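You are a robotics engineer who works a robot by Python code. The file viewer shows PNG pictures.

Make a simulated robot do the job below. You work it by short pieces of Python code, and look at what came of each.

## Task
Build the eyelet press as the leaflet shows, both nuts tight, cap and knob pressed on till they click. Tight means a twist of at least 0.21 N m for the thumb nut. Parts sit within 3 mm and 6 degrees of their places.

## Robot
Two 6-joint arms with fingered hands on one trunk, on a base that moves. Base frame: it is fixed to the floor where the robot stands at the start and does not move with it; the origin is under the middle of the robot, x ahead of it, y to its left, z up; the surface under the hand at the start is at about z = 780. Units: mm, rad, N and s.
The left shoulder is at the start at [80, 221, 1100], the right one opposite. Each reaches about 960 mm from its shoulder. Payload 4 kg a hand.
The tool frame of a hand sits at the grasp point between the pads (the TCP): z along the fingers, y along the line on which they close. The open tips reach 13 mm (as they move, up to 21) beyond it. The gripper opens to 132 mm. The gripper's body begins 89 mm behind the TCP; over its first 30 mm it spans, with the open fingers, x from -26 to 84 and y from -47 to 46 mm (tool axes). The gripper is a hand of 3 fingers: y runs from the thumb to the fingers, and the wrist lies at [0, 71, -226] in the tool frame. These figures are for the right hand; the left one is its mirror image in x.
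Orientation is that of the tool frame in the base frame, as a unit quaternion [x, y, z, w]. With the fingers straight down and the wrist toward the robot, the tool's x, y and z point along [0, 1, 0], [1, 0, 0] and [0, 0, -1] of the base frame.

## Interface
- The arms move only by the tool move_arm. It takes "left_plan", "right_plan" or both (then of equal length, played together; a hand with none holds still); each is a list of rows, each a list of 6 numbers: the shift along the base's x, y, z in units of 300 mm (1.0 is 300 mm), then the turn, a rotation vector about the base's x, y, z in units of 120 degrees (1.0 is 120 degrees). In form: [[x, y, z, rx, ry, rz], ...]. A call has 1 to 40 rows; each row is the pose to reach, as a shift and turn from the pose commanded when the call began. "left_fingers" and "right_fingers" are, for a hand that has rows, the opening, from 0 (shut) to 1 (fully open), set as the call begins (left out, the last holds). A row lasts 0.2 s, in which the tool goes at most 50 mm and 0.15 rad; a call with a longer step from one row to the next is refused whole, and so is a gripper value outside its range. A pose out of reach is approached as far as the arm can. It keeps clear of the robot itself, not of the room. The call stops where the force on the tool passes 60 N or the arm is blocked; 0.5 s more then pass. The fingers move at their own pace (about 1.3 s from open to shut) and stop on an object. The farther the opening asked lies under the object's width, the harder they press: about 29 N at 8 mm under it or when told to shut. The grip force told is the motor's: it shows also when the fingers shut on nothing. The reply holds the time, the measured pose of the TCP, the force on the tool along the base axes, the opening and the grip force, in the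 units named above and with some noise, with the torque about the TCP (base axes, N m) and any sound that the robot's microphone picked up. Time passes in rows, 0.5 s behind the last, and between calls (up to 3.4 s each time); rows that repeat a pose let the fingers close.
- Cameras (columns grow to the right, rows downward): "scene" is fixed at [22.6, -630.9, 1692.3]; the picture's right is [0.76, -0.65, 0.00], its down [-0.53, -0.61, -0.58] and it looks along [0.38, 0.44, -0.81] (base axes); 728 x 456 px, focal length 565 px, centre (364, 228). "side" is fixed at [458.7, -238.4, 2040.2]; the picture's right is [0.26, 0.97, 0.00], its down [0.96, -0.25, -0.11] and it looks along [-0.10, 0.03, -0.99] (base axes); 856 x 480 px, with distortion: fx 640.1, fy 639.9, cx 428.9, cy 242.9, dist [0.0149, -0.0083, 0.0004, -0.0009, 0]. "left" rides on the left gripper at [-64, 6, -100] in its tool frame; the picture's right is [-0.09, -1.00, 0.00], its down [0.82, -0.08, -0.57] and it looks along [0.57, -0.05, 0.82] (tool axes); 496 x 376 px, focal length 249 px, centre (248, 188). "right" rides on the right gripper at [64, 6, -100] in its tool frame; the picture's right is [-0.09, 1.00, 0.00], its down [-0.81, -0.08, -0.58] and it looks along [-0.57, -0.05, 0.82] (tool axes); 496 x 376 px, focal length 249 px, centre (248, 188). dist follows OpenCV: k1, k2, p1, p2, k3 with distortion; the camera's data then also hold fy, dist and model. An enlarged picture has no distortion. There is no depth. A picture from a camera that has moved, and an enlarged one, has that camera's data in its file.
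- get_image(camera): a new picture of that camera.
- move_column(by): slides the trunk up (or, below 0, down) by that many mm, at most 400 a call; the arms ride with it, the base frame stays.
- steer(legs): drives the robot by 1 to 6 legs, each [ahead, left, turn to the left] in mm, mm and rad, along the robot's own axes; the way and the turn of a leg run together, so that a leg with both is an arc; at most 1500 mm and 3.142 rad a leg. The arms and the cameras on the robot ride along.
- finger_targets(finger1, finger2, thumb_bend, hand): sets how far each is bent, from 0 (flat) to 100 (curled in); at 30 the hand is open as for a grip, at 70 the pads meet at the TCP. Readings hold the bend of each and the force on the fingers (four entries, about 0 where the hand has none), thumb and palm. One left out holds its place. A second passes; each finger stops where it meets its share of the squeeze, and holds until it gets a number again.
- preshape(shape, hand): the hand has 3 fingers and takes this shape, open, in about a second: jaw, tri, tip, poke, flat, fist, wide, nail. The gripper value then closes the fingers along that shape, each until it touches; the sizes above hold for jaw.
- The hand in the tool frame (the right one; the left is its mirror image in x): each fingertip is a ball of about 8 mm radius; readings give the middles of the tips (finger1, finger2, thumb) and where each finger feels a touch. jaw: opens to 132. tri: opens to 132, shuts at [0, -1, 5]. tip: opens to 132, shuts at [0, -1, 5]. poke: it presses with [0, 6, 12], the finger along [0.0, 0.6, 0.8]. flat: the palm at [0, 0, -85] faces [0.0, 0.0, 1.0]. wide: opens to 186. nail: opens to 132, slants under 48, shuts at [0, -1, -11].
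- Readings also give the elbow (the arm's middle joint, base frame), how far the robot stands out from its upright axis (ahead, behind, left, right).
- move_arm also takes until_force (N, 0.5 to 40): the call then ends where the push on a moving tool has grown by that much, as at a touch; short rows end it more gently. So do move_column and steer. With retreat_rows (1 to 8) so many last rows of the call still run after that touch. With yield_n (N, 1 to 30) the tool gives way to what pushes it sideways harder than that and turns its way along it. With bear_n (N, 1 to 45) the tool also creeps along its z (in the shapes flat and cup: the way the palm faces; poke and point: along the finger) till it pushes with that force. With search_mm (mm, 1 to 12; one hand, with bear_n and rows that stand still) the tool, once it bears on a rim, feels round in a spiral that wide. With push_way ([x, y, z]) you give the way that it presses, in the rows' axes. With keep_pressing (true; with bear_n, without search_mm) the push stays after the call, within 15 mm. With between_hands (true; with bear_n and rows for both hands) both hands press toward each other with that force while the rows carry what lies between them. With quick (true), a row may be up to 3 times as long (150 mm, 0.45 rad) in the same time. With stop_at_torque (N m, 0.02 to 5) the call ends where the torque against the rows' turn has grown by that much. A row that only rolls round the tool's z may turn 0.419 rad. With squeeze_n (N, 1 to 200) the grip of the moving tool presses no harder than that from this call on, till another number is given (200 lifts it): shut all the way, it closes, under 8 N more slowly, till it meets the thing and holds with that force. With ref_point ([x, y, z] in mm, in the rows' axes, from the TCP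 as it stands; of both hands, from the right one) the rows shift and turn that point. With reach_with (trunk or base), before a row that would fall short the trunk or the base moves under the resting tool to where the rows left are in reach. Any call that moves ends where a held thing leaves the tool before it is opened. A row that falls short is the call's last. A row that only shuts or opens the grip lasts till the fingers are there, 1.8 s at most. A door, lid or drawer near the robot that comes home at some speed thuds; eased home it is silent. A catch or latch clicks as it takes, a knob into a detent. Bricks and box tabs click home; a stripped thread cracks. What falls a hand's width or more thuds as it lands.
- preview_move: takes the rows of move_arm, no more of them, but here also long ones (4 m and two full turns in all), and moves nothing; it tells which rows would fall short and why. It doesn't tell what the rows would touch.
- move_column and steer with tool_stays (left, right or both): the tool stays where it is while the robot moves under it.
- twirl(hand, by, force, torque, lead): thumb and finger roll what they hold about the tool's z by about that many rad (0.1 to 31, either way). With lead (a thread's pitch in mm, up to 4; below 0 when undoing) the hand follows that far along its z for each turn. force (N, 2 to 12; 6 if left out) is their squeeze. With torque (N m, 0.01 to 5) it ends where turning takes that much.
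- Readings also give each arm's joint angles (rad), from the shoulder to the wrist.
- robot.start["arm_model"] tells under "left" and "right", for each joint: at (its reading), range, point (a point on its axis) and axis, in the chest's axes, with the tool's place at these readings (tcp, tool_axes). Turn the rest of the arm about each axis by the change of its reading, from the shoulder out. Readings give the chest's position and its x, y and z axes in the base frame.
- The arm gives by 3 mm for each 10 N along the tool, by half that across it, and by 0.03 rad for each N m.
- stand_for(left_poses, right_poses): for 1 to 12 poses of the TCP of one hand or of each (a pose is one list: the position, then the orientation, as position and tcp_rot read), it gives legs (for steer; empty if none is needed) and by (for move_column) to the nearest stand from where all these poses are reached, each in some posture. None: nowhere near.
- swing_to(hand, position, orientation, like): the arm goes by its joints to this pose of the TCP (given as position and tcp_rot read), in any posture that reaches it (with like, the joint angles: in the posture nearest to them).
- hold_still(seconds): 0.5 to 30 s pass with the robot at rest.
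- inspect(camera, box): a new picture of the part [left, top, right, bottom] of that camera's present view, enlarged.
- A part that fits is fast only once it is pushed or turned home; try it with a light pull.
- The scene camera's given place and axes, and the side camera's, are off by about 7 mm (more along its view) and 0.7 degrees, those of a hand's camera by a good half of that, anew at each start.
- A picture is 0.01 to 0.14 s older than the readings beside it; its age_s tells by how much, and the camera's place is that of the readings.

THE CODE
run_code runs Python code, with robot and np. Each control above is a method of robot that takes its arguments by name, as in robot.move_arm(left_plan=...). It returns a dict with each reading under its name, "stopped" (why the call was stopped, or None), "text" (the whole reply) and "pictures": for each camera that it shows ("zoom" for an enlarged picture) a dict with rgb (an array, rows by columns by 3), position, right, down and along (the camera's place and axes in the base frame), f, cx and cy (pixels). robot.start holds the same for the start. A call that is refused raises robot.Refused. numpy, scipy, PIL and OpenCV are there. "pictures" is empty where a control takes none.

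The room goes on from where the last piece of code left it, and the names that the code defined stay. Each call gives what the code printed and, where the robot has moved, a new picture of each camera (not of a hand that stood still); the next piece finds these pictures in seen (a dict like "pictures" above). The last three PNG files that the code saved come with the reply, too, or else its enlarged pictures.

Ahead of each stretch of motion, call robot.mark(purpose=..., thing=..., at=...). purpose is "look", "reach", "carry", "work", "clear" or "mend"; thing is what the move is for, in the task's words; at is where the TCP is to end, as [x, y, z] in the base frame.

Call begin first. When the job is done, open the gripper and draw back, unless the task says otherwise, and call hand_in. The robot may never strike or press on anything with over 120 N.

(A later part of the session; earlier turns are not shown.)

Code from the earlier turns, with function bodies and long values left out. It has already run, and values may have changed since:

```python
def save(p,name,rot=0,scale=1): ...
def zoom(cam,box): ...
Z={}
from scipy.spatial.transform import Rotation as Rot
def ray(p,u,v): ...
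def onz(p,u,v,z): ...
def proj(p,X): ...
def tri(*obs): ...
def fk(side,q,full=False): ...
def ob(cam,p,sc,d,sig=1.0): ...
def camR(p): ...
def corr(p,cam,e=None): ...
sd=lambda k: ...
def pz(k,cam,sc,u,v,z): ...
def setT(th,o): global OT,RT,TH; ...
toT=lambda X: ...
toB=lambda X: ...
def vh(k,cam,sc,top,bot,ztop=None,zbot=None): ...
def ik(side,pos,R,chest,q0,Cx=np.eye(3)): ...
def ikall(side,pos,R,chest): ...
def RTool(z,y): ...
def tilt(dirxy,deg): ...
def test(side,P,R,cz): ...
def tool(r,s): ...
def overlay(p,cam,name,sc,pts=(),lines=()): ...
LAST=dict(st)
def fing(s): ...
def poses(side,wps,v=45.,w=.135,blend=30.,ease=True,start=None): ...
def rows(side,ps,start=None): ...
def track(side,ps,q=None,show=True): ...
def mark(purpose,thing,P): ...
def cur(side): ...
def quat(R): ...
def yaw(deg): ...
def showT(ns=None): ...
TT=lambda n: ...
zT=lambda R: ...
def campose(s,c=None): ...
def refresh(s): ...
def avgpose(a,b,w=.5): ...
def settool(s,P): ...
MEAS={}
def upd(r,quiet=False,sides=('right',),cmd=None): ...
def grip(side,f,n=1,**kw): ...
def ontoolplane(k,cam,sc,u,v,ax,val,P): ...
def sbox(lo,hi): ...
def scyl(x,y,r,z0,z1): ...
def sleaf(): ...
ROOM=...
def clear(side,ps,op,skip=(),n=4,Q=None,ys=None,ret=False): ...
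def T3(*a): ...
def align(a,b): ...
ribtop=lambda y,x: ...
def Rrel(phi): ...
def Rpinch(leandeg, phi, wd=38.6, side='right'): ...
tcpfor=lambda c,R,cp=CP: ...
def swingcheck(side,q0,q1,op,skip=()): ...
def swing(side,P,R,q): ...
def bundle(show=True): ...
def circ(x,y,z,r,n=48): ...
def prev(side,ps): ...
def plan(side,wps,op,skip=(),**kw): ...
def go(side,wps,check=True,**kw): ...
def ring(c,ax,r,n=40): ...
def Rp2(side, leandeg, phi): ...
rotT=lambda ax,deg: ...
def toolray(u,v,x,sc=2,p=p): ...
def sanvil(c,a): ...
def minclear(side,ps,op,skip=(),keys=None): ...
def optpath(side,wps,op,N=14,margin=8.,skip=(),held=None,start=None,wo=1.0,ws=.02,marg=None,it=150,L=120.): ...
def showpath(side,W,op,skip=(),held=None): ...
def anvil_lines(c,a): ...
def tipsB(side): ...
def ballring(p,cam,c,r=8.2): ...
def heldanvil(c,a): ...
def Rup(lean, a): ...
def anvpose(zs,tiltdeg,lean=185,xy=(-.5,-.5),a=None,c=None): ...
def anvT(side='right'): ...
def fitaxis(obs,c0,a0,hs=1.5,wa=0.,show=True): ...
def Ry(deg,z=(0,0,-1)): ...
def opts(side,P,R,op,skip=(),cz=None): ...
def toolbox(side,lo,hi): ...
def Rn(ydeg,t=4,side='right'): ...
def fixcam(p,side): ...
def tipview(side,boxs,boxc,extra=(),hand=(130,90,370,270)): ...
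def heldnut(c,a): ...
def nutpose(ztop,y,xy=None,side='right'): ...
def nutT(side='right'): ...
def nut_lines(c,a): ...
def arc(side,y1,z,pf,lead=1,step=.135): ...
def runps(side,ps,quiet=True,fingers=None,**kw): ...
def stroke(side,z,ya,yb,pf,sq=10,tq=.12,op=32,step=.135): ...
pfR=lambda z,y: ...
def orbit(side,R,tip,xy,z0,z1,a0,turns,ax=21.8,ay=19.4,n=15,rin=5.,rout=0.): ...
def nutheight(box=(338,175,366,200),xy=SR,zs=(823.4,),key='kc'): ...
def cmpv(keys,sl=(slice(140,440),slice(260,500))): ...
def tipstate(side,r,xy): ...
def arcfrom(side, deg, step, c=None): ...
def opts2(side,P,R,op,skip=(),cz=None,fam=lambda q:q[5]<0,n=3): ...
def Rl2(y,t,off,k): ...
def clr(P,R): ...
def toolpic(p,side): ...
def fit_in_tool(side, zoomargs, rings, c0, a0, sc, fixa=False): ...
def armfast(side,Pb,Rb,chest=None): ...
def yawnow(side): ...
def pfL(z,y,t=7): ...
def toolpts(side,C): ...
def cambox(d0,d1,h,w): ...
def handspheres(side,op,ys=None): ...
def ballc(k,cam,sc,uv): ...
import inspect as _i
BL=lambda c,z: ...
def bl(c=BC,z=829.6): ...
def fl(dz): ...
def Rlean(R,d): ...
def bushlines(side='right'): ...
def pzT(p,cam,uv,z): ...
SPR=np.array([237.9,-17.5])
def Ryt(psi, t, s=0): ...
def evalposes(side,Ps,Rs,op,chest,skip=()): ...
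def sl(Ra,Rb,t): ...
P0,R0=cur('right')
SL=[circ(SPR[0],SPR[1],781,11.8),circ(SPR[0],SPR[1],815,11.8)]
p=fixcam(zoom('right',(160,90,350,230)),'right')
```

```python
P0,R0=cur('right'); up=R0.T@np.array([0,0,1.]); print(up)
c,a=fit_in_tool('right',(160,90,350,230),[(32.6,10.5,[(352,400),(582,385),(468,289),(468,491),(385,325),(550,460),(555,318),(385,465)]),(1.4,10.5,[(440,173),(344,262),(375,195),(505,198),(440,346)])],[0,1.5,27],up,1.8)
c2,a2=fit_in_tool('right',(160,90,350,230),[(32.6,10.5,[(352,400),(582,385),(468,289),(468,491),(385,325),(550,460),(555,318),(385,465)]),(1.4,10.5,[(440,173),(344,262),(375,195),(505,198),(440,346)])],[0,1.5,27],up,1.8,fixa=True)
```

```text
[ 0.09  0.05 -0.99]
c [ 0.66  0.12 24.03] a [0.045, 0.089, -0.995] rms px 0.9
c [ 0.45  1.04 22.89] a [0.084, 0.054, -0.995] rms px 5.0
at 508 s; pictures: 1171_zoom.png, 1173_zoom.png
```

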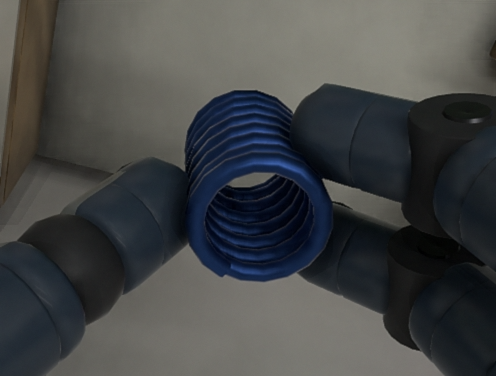

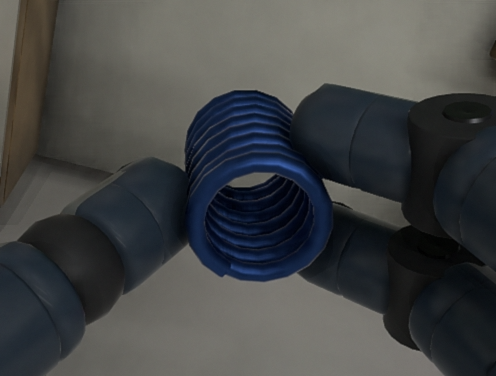

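```python
spr_bot=np.array([-1.1,0.1,27.5]); spr_ax=np.array([0.06,0.08,-0.995]); spr_ax/=np.linalg.norm(spr_ax)
def align(R,a_tool,a_T=(0,0,1.)):
    a=R@a_tool; b=RT@np.array(a_T,float); v=np.cross(a,b); s=np.linalg.norm(v)
    return Rot.from_rotvec(v/max(s,1e-9)*np.arctan2(s,a@b)).as_matrix()@R
for psi in (112,125,140,160):
    R=align(Ryt(psi,5,-3),spr_ax); P=tcpfor([0,0,945],R,spr_bot); print(psi,opts2('right',P,R,40,n=2))
Rpl=align(Ryt(135,5,-3),spr_ax); Ppl=tcpfor([0,0,945],Rpl,spr_bot)
HS=(np.array([spr_bot+spr_ax*h for h in (6,17,28)]),np.array([14,13,14.]))
P0,R0=cur('right')
wps=[(np.array([170,70,1020.]),sl(R0,Rpl,.3)),(np.array([60,75,1010.]),sl(R0,Rpl,.7)),(Ppl+[0,0,22],Rpl)]
W=optpath('right',wps,22,N=12,margin=24,held=HS); showpath('right',W,22,held=HS)
W=W+[(Ppl,Rpl)]
ps=plan('right',W,22,blend=15,v=38)
```

```text
112 ([-0.59, 0.18, 1.46, -0.56, -1.95, -1.25], [('bushon', 20.3, 'thtip'), ('head', 25.0, 'nail')])
125 ([-0.6, 0.16, 1.5, -0.6, -1.84, -1.44], [('bushon', 20.3, 'thtip'), ('head', 25.0, 'nail')])
140 ([-0.62, 0.12, 1.54, -0.62, -1.7, -1.65], [('bushon', 20.3, 'thtip'), ('arm', 24.5, 'nail')])
160 ([-0.62, 0.07, 1.6, -0.6, -1.51, -1.94], [('bushon', 20.3, 'thtip'), ('fork', 22.4, 'th')])
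[ 215.9    0.6 1015.7] [-0.09  0.03 -1.  ] [-0.4   0.92  0.06] [(35.2, 'leaf', 'th'), (49.7, 'fork', 'f1'), (61.1, 'col', 'nail')]
[ 195.2   19.2 1026.9] [-0.07  0.05 -1.  ] [-0.43  0.9   0.07] [(34.4, 'fork', 'f1tip'), (51.6, 'col', 'held'), (59.4, 'leaf', 'th')]
[ 174.1   35.7 1036.8] [-0.06  0.06 -1.  ] [-0.46  0.89  0.08] [(27.3, 'fork', 'held'), (43.9, 'col', 'held'), (84.5, 'leaf', 'th')]
[ 152.3   48.4 1045.1] [-0.05  0.07 -1.  ] [-0.49  0.87  0.09] [(19.8, 'fork', 'held'), (45.8, 'col', 'held'), (102.3, 'arm', 'held')]
[ 129.7   56.1 1050.8] [-0.05  0.07 -1.  ] [-0.51  0.85  0.09] [(21.5, 'fork', 'nail'), (52.9, 'col', 'held'), (99.7, 'arm', 'held')]
[ 107.2   58.9 1053.5] [-0.05  0.06 -1.  ] [-0.54  0.84  0.08] [(25.5, 'fork', 'nail'), (56.7, 'col', 'held'), (97.5, 'arm', 'held')]
[  85.3   57.4 1052.8] [-0.06  0.06 -1.  ] [-0.57  0.82  0.08] [(24.1, 'fork', 'nail'), (55.1, 'col', 'held'), (94.9, 'arm', 'held')]
[  64.8   51.6 1048. ] [-0.06  0.05 -1.  ] [-0.59  0.8   0.08] [(20.9, 'fork', 'nail'), (49.4, 'col', 'held'), (88.3, 'arm', 'held')]
[  46.6   41.8 1038.8] [-0.07  0.04 -1.  ] [-0.62  0.78  0.07] [(21.8, 'fork', 'nail'), (44.7, 'col', 'held'), (75.5, 'bushon', 'held')]
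[  30.5   29.  1025.9] [-0.08  0.03 -1.  ] [-0.65  0.76  0.08] [(27.2, 'fork', 'th'), (44.2, 'col', 'held'), (55.1, 'bushon', 'held')]
[  15.9   14.4 1010.7] [-0.09  0.02 -1.  ] [-0.68  0.73  0.08] [(34.4, 'fork', 'th'), (36.0, 'bushon', 'held'), (44.3, 'head', 'held')]
[  2.   -1.2 994.4] [-0.1   0.01 -0.99] [-0.7   0.71  0.08] [(19.7, 'bushon', 'held'), (28.0, 'head', 'held'), (31.5, 'arm', 'held')]
11 rows, max err 0.0 qmin [-0.61  0.14  0.6  -0.64 -1.89 -1.61] qmax [-0.31  0.78  1.57 -0.61 -1.59 -1.36] qend [-0.61  0.14  1.52 -0.62 -1.75 -1.58] max dq 0.21
clear: [('bushon', (16.3, 'nail', 10)), ('fork', (19.2, 'nail', 6)), ('head', (24.0, 'nail', 10)), ('arm', (25.0, 'nail', 10)), ('leaf', (25.0, 'th', 0)), ('col', (40.7, 'th', 10))]
preview: every row is in reach
at 508 s; pictures: scene, side
```

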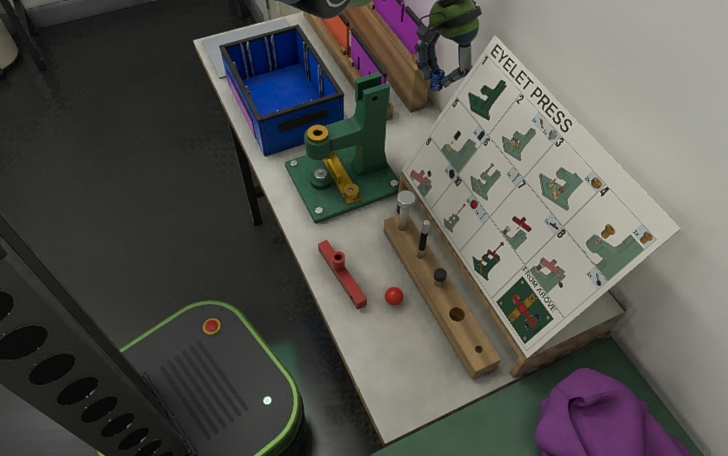

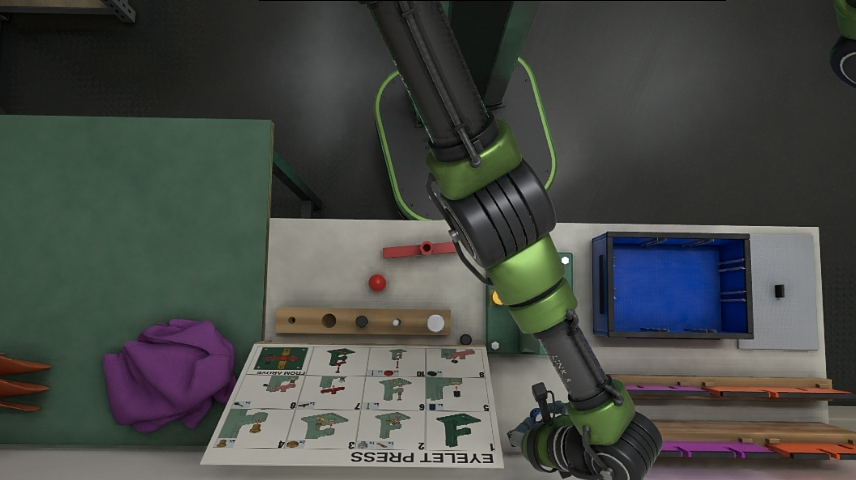

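```python
r=go('right',W,blend=15,v=36,hold=1); fing('right')
def objlines(side,bot,ax,hr):
    P,R=tool(LAST,side); b=toT(P+R@bot); a=RT.T@R@ax; print('bottom',b,'axis',a.round(3).tolist())
    return [ring(b+a*h,a,r) for h,r in hr]
BL=[circ(0,0,939.3,19),circ(0,0,939.3,9.5)]
tipview('right',(500,235,580,305),(285,85,350,150),objlines('right',spr_bot,spr_ax,[(0,12),(35,12)])+BL,hand=(160,70,350,220))
```

```text
t 511.2 stopped: None
right T [ -0.28   1.69 971.89] z [-0.102, 0.016, -0.995] y [-0.705, 0.705, 0.083] F [-0.41 -1.15  0.1 ] M [-0.01  0.03  0.  ] open 17.8 grip 7.9 q [-0.62  0.13  1.54 -0.62 -1.76 -1.58]
  > right_touch: [[8.8, 10.9, 4.1], [-8.0, 10.0, 5.4], [0.8, -10.2, 3.9]]
  > right joints allow a turn about the tool's z of: [0.349, -1.396]
  > stops so far: 1, the hardest at 61 N
right bend [65.0, 66.0, 65.0] ff [2.1, 5.3, 0.1, 0.0, 6.9, 0.0] tips [[11.5, 16.6, 5.6], [-11.5, 14.9, 4.7], [-0.5, -17.3, 4.1]]
bottom [ -2.38   2.98 944.48] axis [0.003, -0.002, 1.0]
at 511 s; pictures: scene, right, side, vs.png, vc.png, vh.png
```

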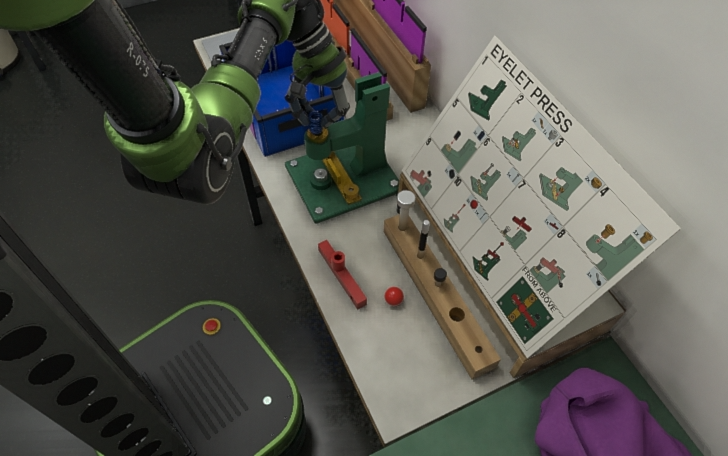

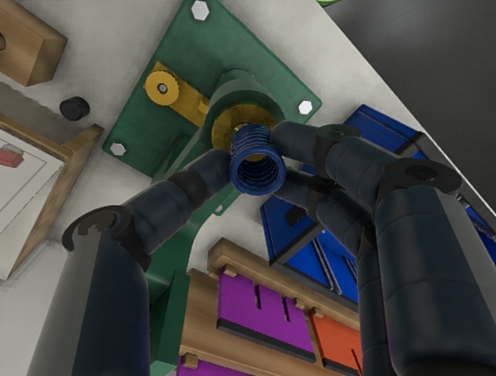

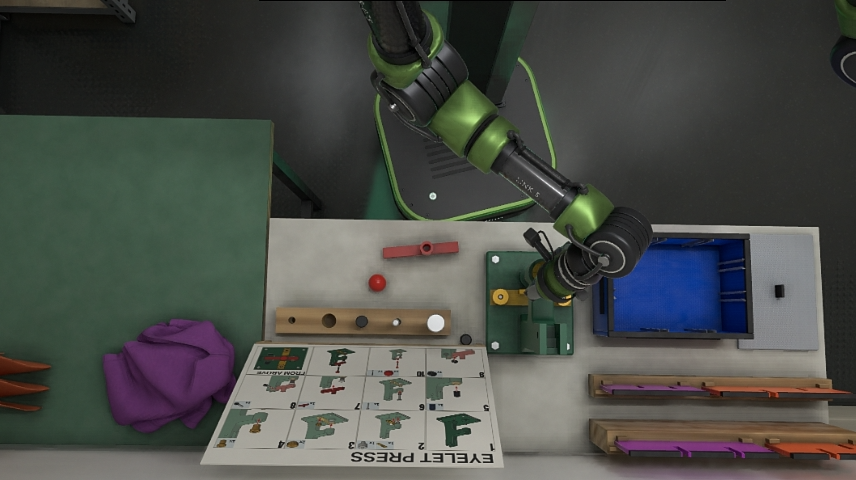

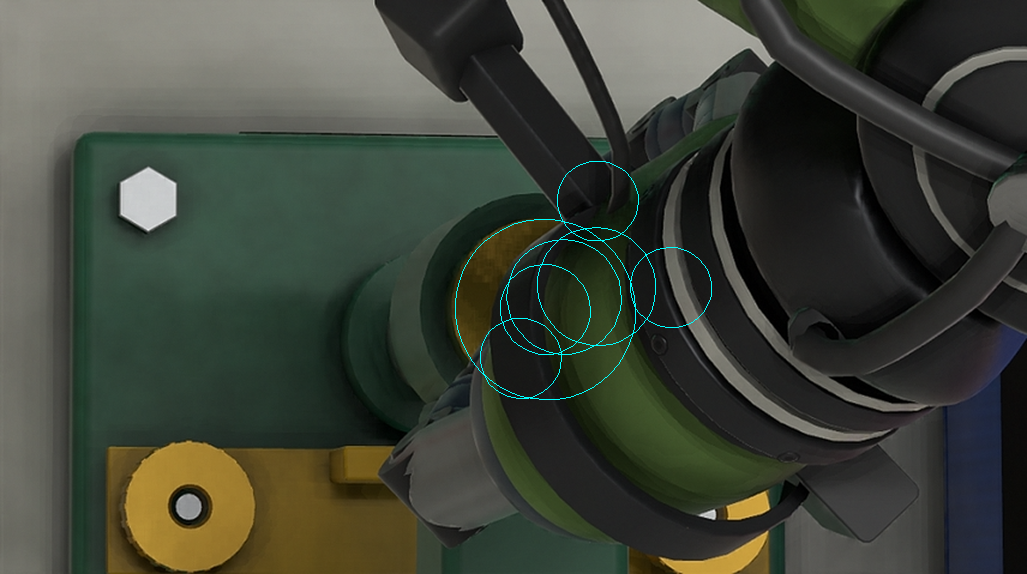

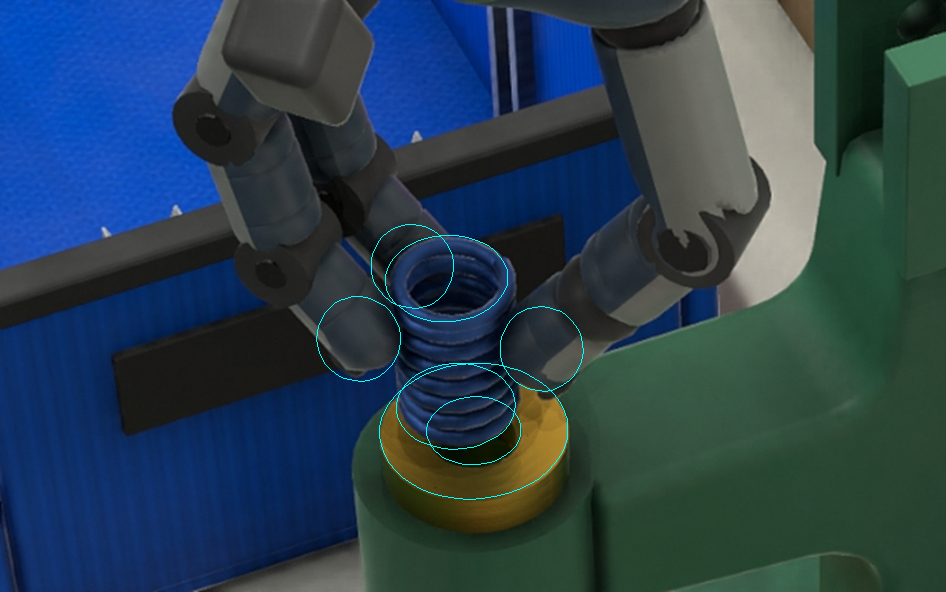

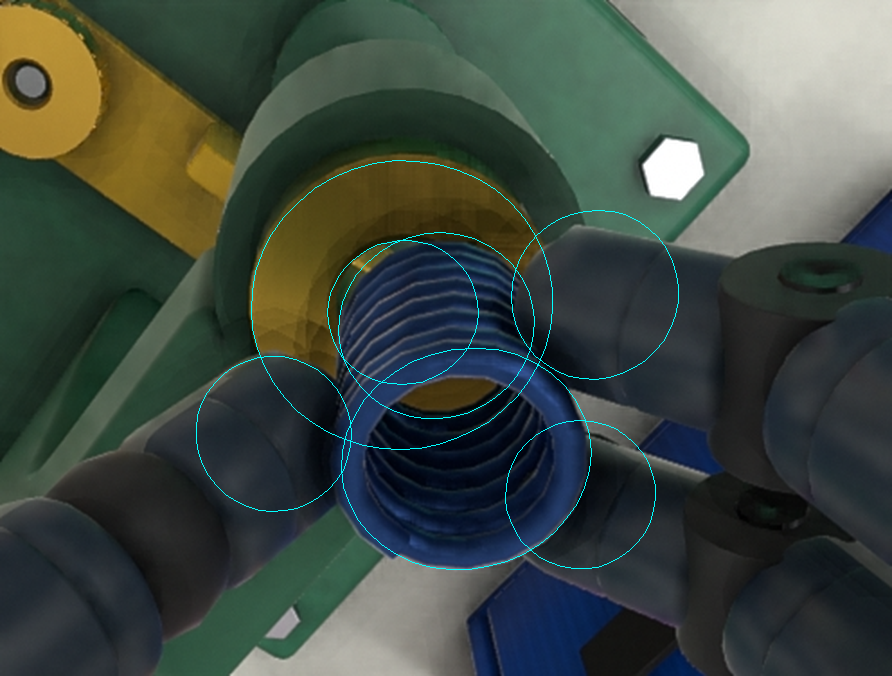

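```python
P0,R0=cur('right')
r=go('right',[(P0+[0.8,-1.3,-3.0],R0)],v=1.8,blend=1,ease=False,hold=1); 
settool('right',MEAS['right'])
BL=[circ(0.2,-0.5,939.3,19),circ(0.2,-0.5,939.3,9.5)]
tipview('right',None,(285,85,350,150),objlines('right',spr_bot,spr_ax,[(0,12),(35,12)])+BL,hand=(160,70,350,220))
```

```text
t 512.1 stopped: None
right T [  2.02   0.68 969.65] z [-0.104, 0.017, -0.994] y [-0.704, 0.705, 0.086] F [ 0.2   0.78 -1.1 ] M [0.   0.   0.01] open 17.8 grip 7.9 q [-0.61  0.13  1.53 -0.62 -1.75 -1.58]
  > right_touch: [[8.0, 10.5, 3.5], [-8.7, 9.9, 4.8], [0.0, -10.2, 4.1]]
  > right joints allow a turn about the tool's z of: [0.349, -1.396]
  > stops so far: 1, the hardest at 61 N
bottom [ -0.12   2.01 942.24] axis [0.005, -0.003, 1.0]
at 512 s; pictures: scene, side, vc.png, vh.png
```

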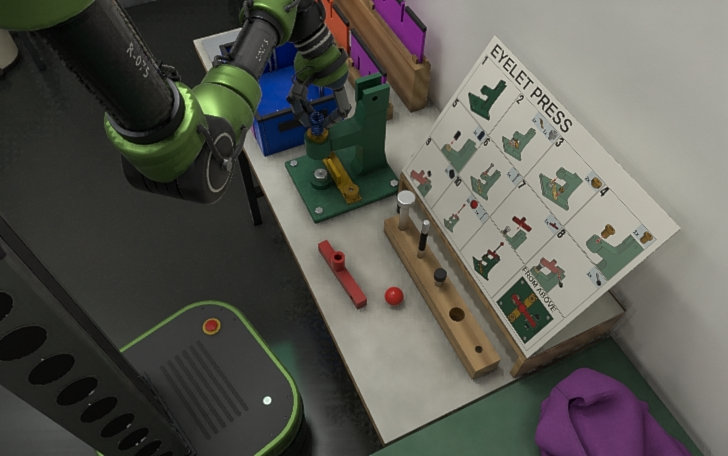

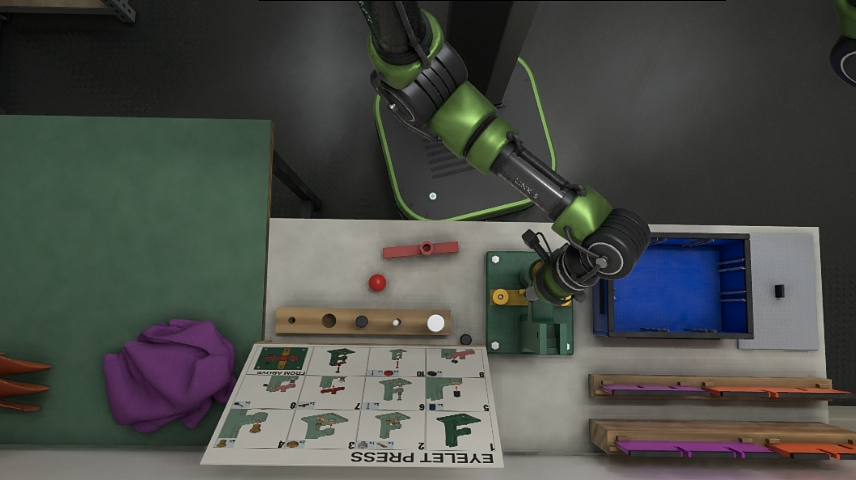

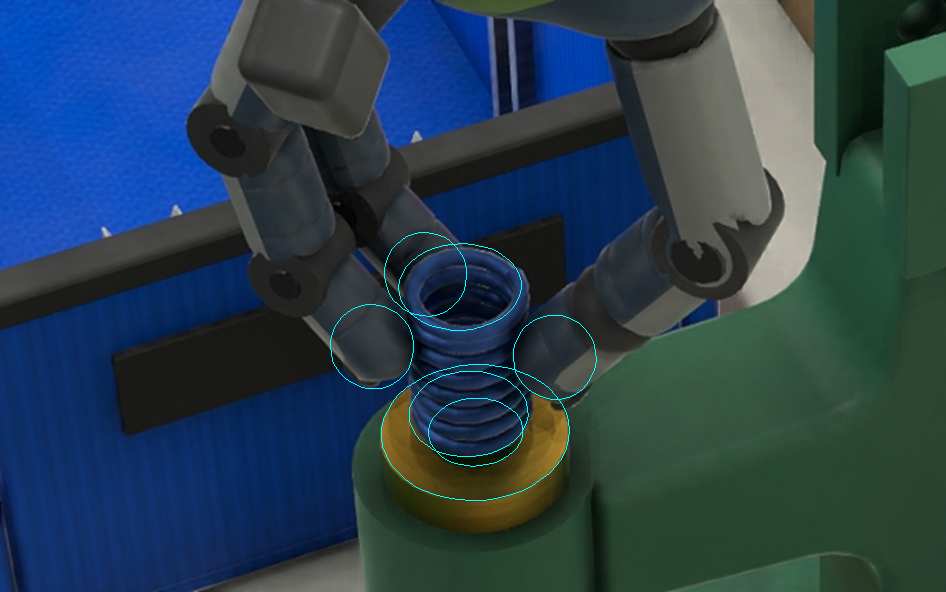

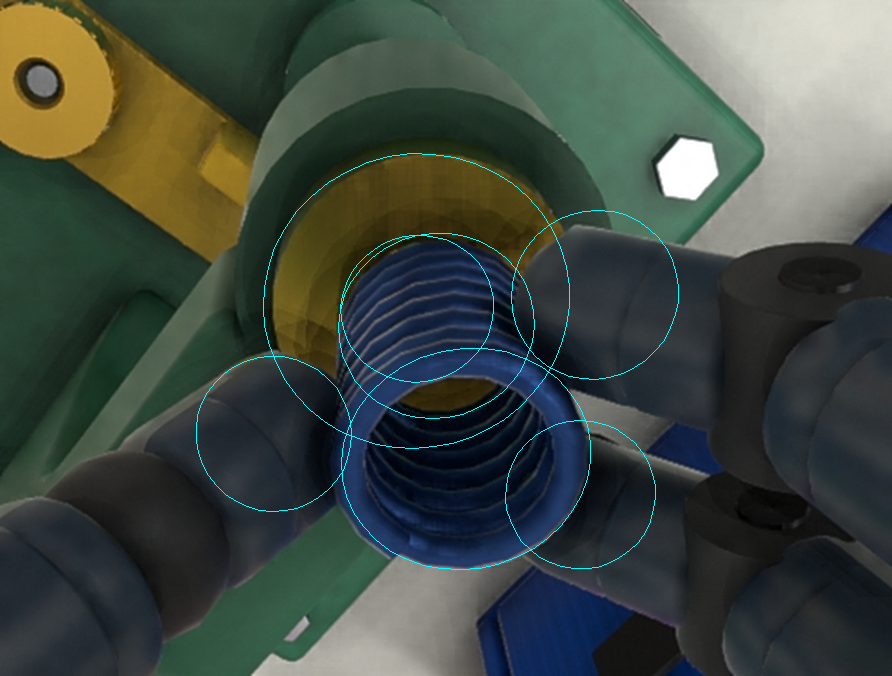

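```python
P0,R0=cur('right')
r=go('right',[(P0+[-0.8,-2.0,-0.8],R0),(P0+[-0.8,-2.0,-5.0],R0)],v=1.3,blend=0.5,ease=False,until_force=1.8); 
settool('right',MEAS['right']); fing('right')
tipview('right',None,(285,85,350,150),objlines('right',spr_bot,spr_ax,[(0,12),(35,12)])+BL,hand=(160,70,350,220))
```

```text
t 513.7 stopped: stopped in row 5 (right hand): the force on the tool changed by as much as was asked; the commanded pose now lies on the row's line, as far along as the tool got
right T [  1.28  -4.33 967.05] z [-0.103, 0.017, -0.995] y [-0.703, 0.706, 0.085] F [-0.2   0.36  0.3 ] M [-0.   -0.02 -0.02] open 17.9 grip 7.3 q [-0.61  0.12  1.53 -0.62 -1.74 -1.58]
  > right_touch: [[8.5, 10.7, 3.3], [-7.7, 9.7, 4.4], [1.0, -10.6, 4.0]]
  > right joints allow a turn about the tool's z of: [0.349, -1.396]
  > stops so far: 1, the hardest at 61 N
  > stopped in row 5 (right hand): the force on the tool changed by as much as was asked; the commanded pose now lies on the row's line, as far along as the tool got
right bend [65.0, 66.0, 65.0] ff [2.4, 5.4, 0.1, 0.0, 7.0, 0.0] tips [[11.5, 16.6, 5.6], [-12.0, 15.1, 4.4], [-0.5, -17.3, 4.1]]
bottom [ -0.84  -3.02 939.65] axis [0.004, -0.003, 1.0]
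at 514 s; pictures: scene, right, side, vc.png, vh.png
```

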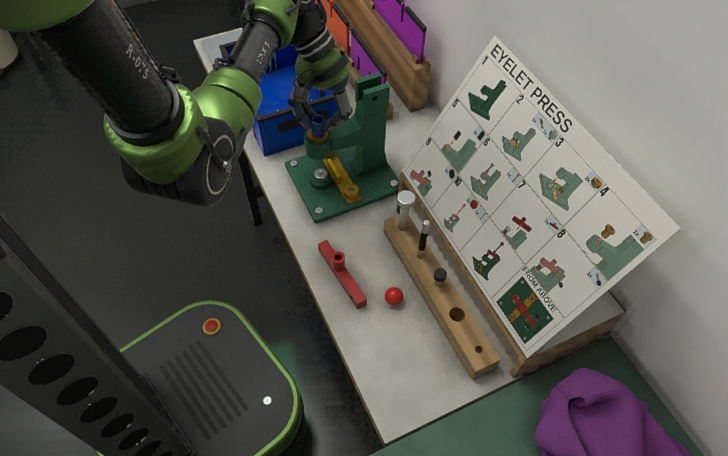

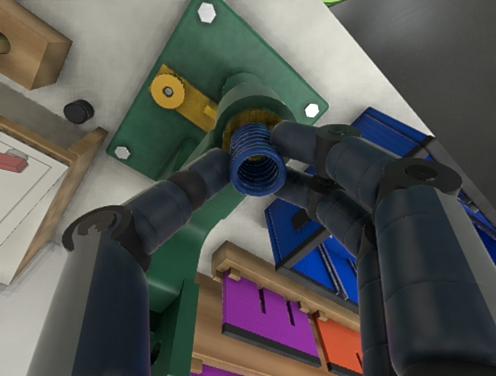

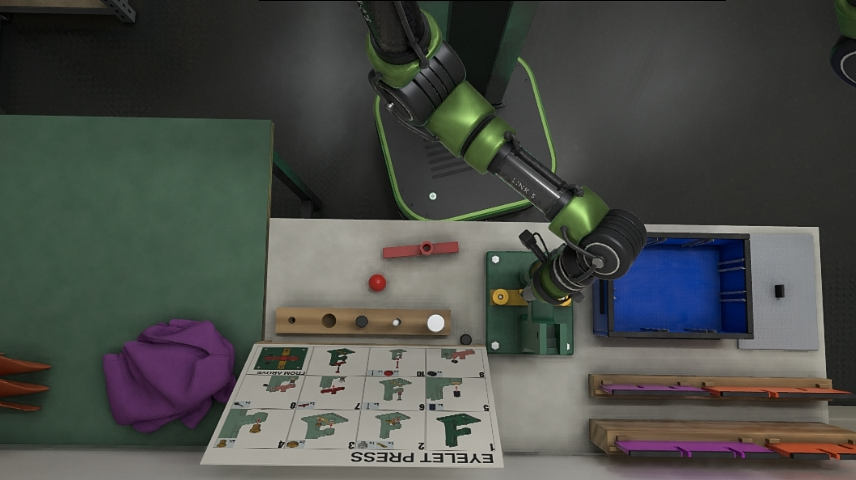

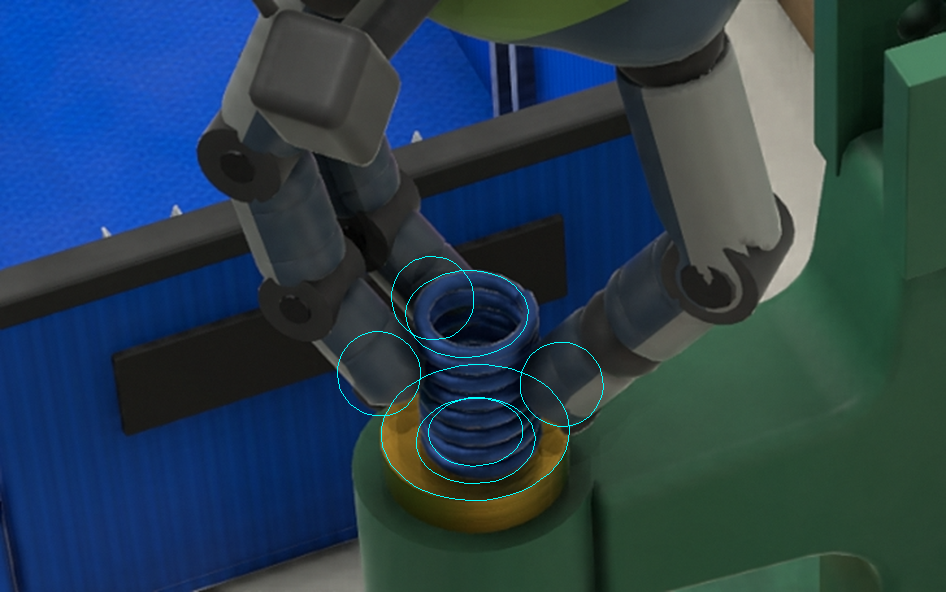

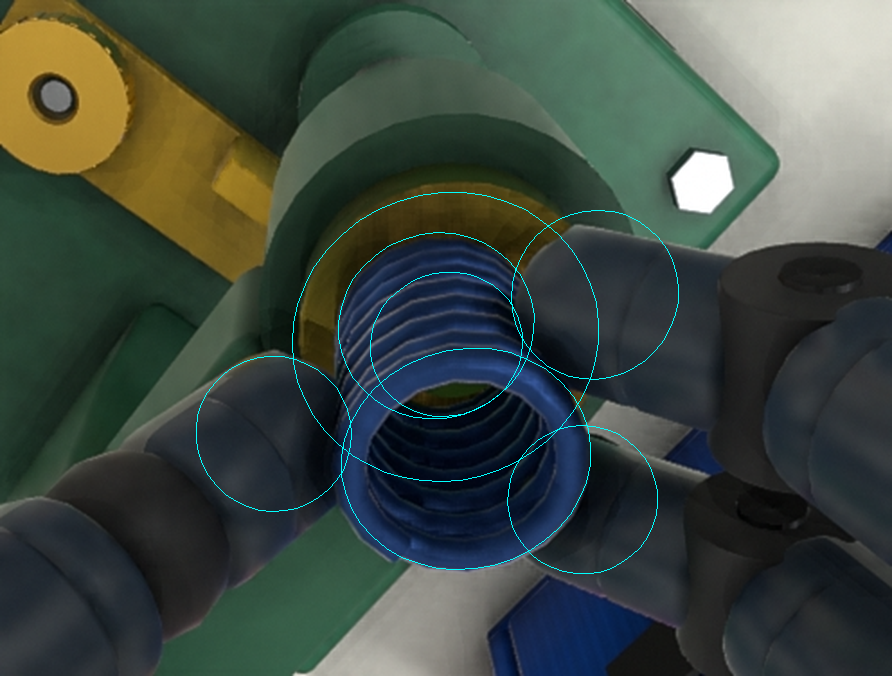

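```python
P0,R0=cur('right')
r=go('right',[(P0+[-1.2,1.5,0.0],R0)],v=0.7,blend=0.5,ease=False,hold=2); 
settool('right',MEAS['right']); fing('right')
tipview('right',None,(285,85,350,150),objlines('right',spr_bot,spr_ax,[(0,12),(35,12)])+BL,hand=(160,70,350,220))
```

```text
t 514.8 stopped: None
right T [ -0.61  -2.85 966.85] z [-0.103, 0.016, -0.995] y [-0.704, 0.706, 0.084] F [-0.49 -0.86  0.1 ] M [ 0.04 -0.05 -0.01] open 17.9 grip 7.7 q [-0.61  0.13  1.53 -0.62 -1.74 -1.58]
  > right_mean force: [-0.38, -0.13, -0.36]
  > right_touch: [[8.5, 11.3, 3.9], [-7.6, 10.3, 3.7], [-0.5, -9.7, 4.7]]
  > right joints allow a turn about the tool's z of: [0.349, -1.396]
  > stops so far: 1, the hardest at 61 N
right bend [65.0, 66.0, 65.0] ff [2.3, 5.3, 0.1, 0.0, 6.9, 0.1] tips [[11.5, 16.6, 5.6], [-12.0, 15.1, 4.4], [-0.5, -17.3, 4.1]]
bottom [ -2.73  -1.55 939.44] axis [0.004, -0.002, 1.0]
at 515 s; pictures: scene, side, vc.png, vh.png
```

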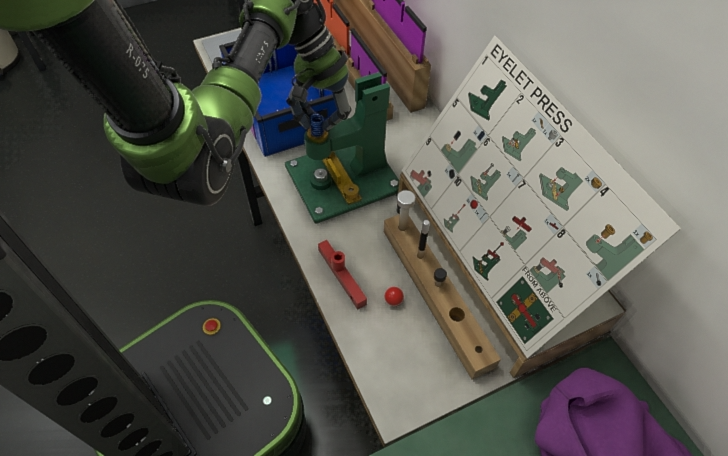

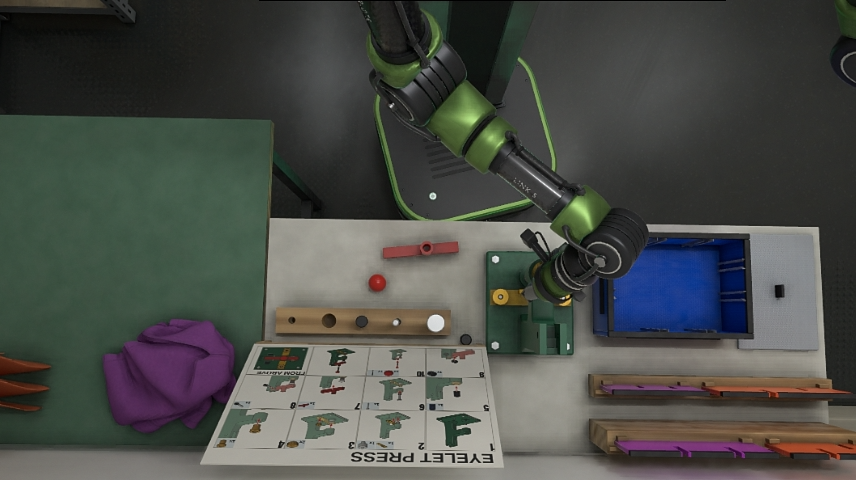

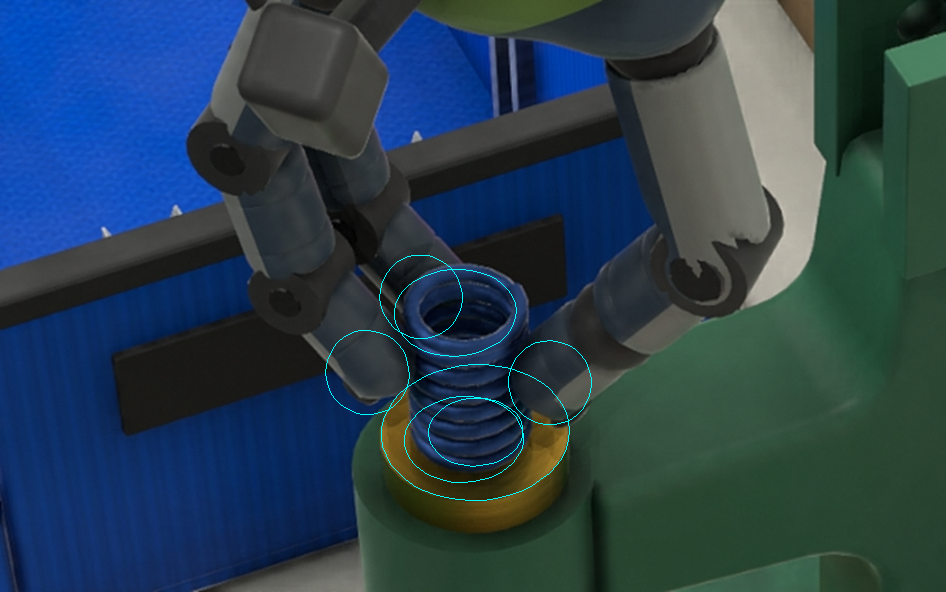

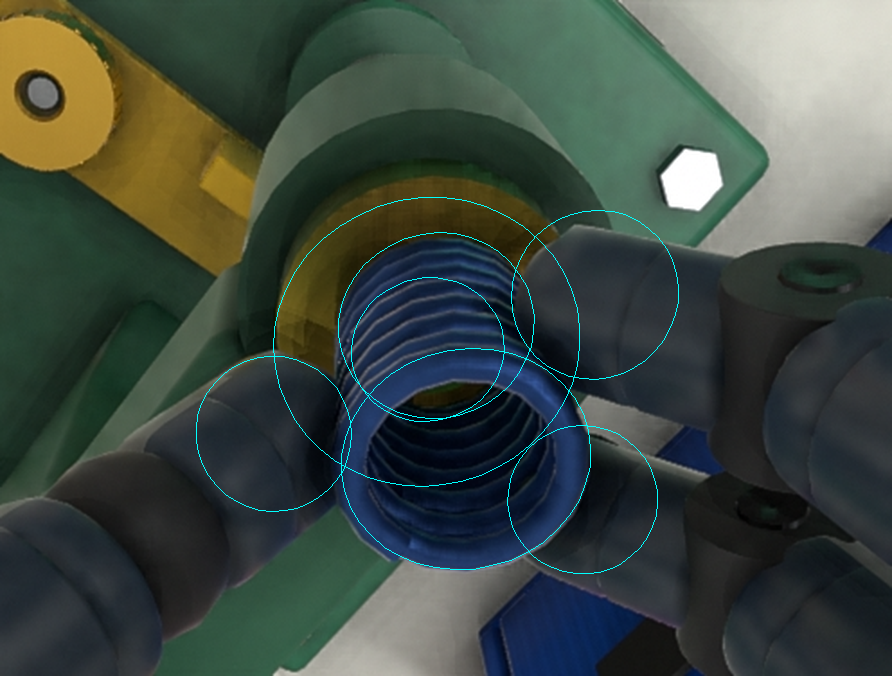

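```python
ROOM['springon']=scyl(0,0,12,939,974.5)
RAM=np.array([90.8,-184.0]); CPR=np.array([0,1.1,4.5])
for psi in (130,145,160,175):
    for t in (0,-8):
        R=Ryt(psi,t)
        print(psi,t,opts2('right',tcpfor([RAM[0],RAM[1],904],R,CPR),R,52,skip=('ram','ramhead'),n=2),'|',opts2('right',tcpfor([0,0,1105],R,CPR),R,33,n=1)[0],'|',opts2('right',tcpfor([0,0,979],R,CPR),R,52,n=2))
p=zoom('scene',(375,180,445,265)); Z['c_ram']=p; overlay(p,'scene','/tmp/c.png',1.6,lines=[circ(*RAM,911.7,16.5),circ(*RAM,899,16.5),circ(*RAM,820.3,8)])
p=zoom('side',(405,300,475,350)); overlay(p,'side','/tmp/s.png',1.2,lines=[circ(*RAM,911.7,16.5)])
```

```text
130 0 ([-0.16, 0.01, 1.47, -0.69, -1.33, -1.73], [('leaf', 25.4, 'nail'), ('rod', 28.3, 'th')]) | no ik | ([-0.66, 0.12, 1.56, -0.7, -1.81, -1.47], [('springon', 15.2, 'f2tip'), ('bushon', 34.5, 'f1tip')])
130 -8 ([-0.13, -0.07, 1.55, -0.67, -1.21, -1.66], [('rod', 24.8, 'th'), ('leaf', 24.9, 'nail')]) | [-0.68, 0.1, 1.96, -0.79, -1.99, -1.63] | ([-0.68, 0.04, 1.66, -0.72, -1.72, -1.37], [('springon', 14.9, 'f1tip'), ('bushon', 33.0, 'f1tip')])
145 0 ([-0.14, -0.03, 1.52, -0.64, -1.16, -1.96], [('leaf', 20.0, 'nail'), ('rod', 40.0, 'th')]) | [-0.66, 0.13, 1.92, -0.75, -1.92, -1.92] | ([-0.66, 0.07, 1.62, -0.7, -1.65, -1.67], [('springon', 15.2, 'f2tip'), ('fork', 33.8, 'th')])
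145 -8 ([-0.09, -0.1, 1.59, -0.58, -1.03, -1.94], [('leaf', 19.7, 'nail'), ('rod', 36.8, 'th')]) | [-0.66, 0.05, 2.01, -0.72, -1.83, -1.83] | ([-0.66, -0.02, 1.71, -0.69, -1.55, -1.59], [('springon', 14.9, 'f1tip'), ('bushon', 33.0, 'f1tip')])
160 0 ([-0.11, -0.07, 1.56, -0.53, -1.0, -2.24], [('leaf', 16.7, 'nail'), ('rod', 51.6, 'th')]) | [-0.66, 0.09, 1.97, -0.68, -1.77, -2.11] | ([-0.66, 0.02, 1.68, -0.66, -1.49, -1.88], [('springon', 15.2, 'f1tip'), ('fork', 27.4, 'th')])
160 -8 ([-0.03, -0.12, 1.61, -0.41, -0.88, -2.28], [('leaf', 16.7, 'nail'), ('rod', 48.8, 'th')]) | [-0.63, 0.01, 2.06, -0.62, -1.67, -2.03] | ([-0.63, -0.06, 1.76, -0.63, -1.37, -1.82], [('springon', 14.9, 'f1tip'), ('fork', 29.5, 'th')])
175 0 ([-0.06, -0.1, 1.59, -0.35, -0.87, -2.58], [('leaf', 15.6, 'th'), ('rod', 55.1, 'f1tip')]) | [-0.64, 0.05, 2.02, -0.57, -1.63, -2.32] | ([-0.64, -0.02, 1.73, -0.59, -1.33, -2.12], [('springon', 15.2, 'f2tip'), ('fork', 24.6, 'th')])
175 -8 ([0.03, -0.13, 1.61, -0.15, -0.79, -2.7], [('leaf', 15.7, 'th'), ('rod', 55.2, 'f1tip')]) | [-0.59, -0.02, 2.1, -0.47, -1.53, -2.26] | ([-0.59, -0.09, 1.79, -0.51, -1.2, -2.09], [('springon', 14.9, 'f1tip'), ('fork', 25.0, 'th')])
at 515 s; pictures: c.png, s.png
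```

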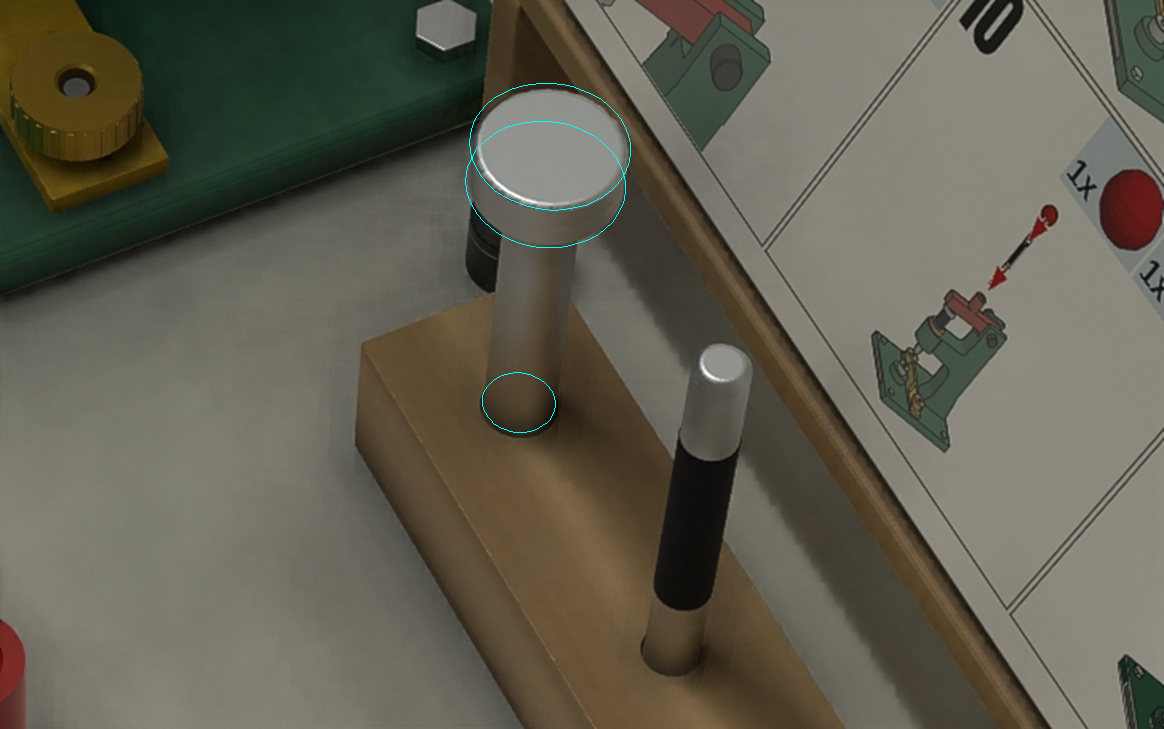

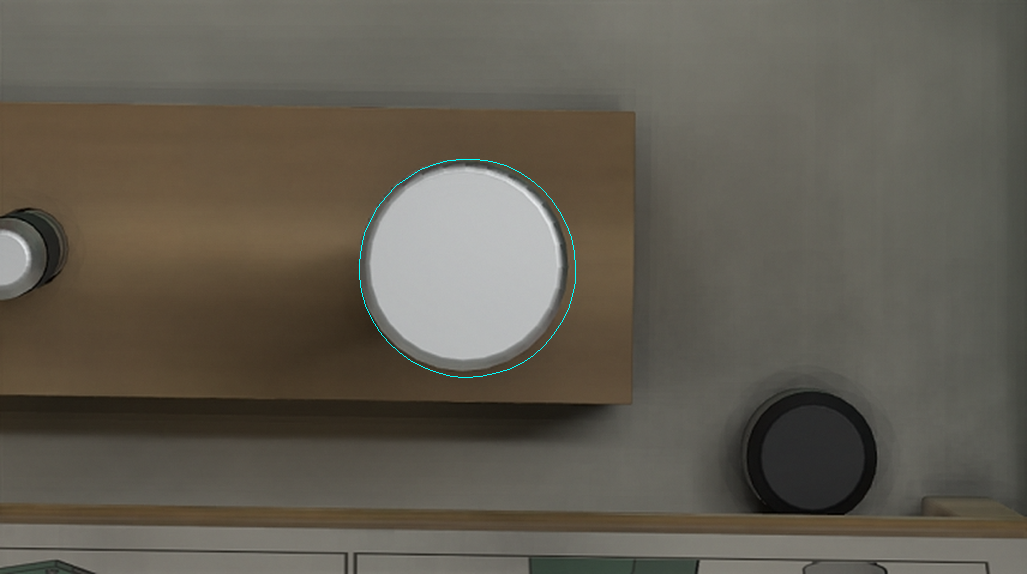

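```python
RAM=np.array([90.5,-184.3]); Rr=Ryt(155,0); Pr=tcpfor([RAM[0],RAM[1],904],Rr,CPR)
P0,R0=cur('right')
wps=[(P0+[0,0,34],R0),(np.array([5,-60,1005.]),sl(R0,Rr,.35)),(np.array([70,-165,970.]),sl(R0,Rr,.9)),(Pr+[0,0,35],Rr),(Pr+[0,0,22],Rr)]
ps=plan('right',wps,48,blend=14,v=40)
mark('clear','spring',P0+[0,0,34])
r=go('right',[(P0+[0,0,-0.3],R0)],fingers=48/132,quiet=True)
mark('reach','ram',Pr)
r=go('right',wps,blend=14,v=40,hold=1)
RL=[circ(*RAM,910,16),circ(*RAM,899,16)]
tipview('right',None,(370,150,450,240),RL,hand=(130,50,370,230))
p=zoom('side',(510,245,570,295)); overlay(p,'side','/tmp/s.png',1.0,lines=[circ(0.2,-0.5,939.3,19),circ(0.2,-0.5,974,12)])
```

```text
9 rows, max err 0.0 qmin [-0.61 -0.09  1.57 -0.65 -1.78 -2.2 ] qmax [-0.11  0.12  1.8  -0.55 -1.11 -1.61] qend [-0.11 -0.07  1.63 -0.55 -1.11 -2.19] max dq 0.12
clear: [('springon', (12.7, 'f2tip', 0)), ('ramhead', (12.9, 'thtip', 8)), ('ram', (19.9, 'thtip', 8)), ('leaf', (30.6, 'nail', 8)), ('bushon', (30.8, 'thtip', 0)), ('arm', (35.2, 'nail', 0))]
preview: every row is in reach
t 518.6 stopped: None
right T [  90.34 -185.11  931.18] z [-0.004, 0.002, -1.0] y [-0.906, 0.424, 0.004] F [0.41 0.01 0.7 ] M [ 0.01 -0.02  0.  ] open 48.0 grip 0.1 q [-0.12 -0.08  1.64 -0.55 -1.11 -2.19]
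  > right joints allow a turn about the tool's z of: [1.571, -0.524]
  > stops so far: 1, the hardest at 61 N
at 519 s; pictures: scene, right, side, vc.png, vh.png, s.png
```

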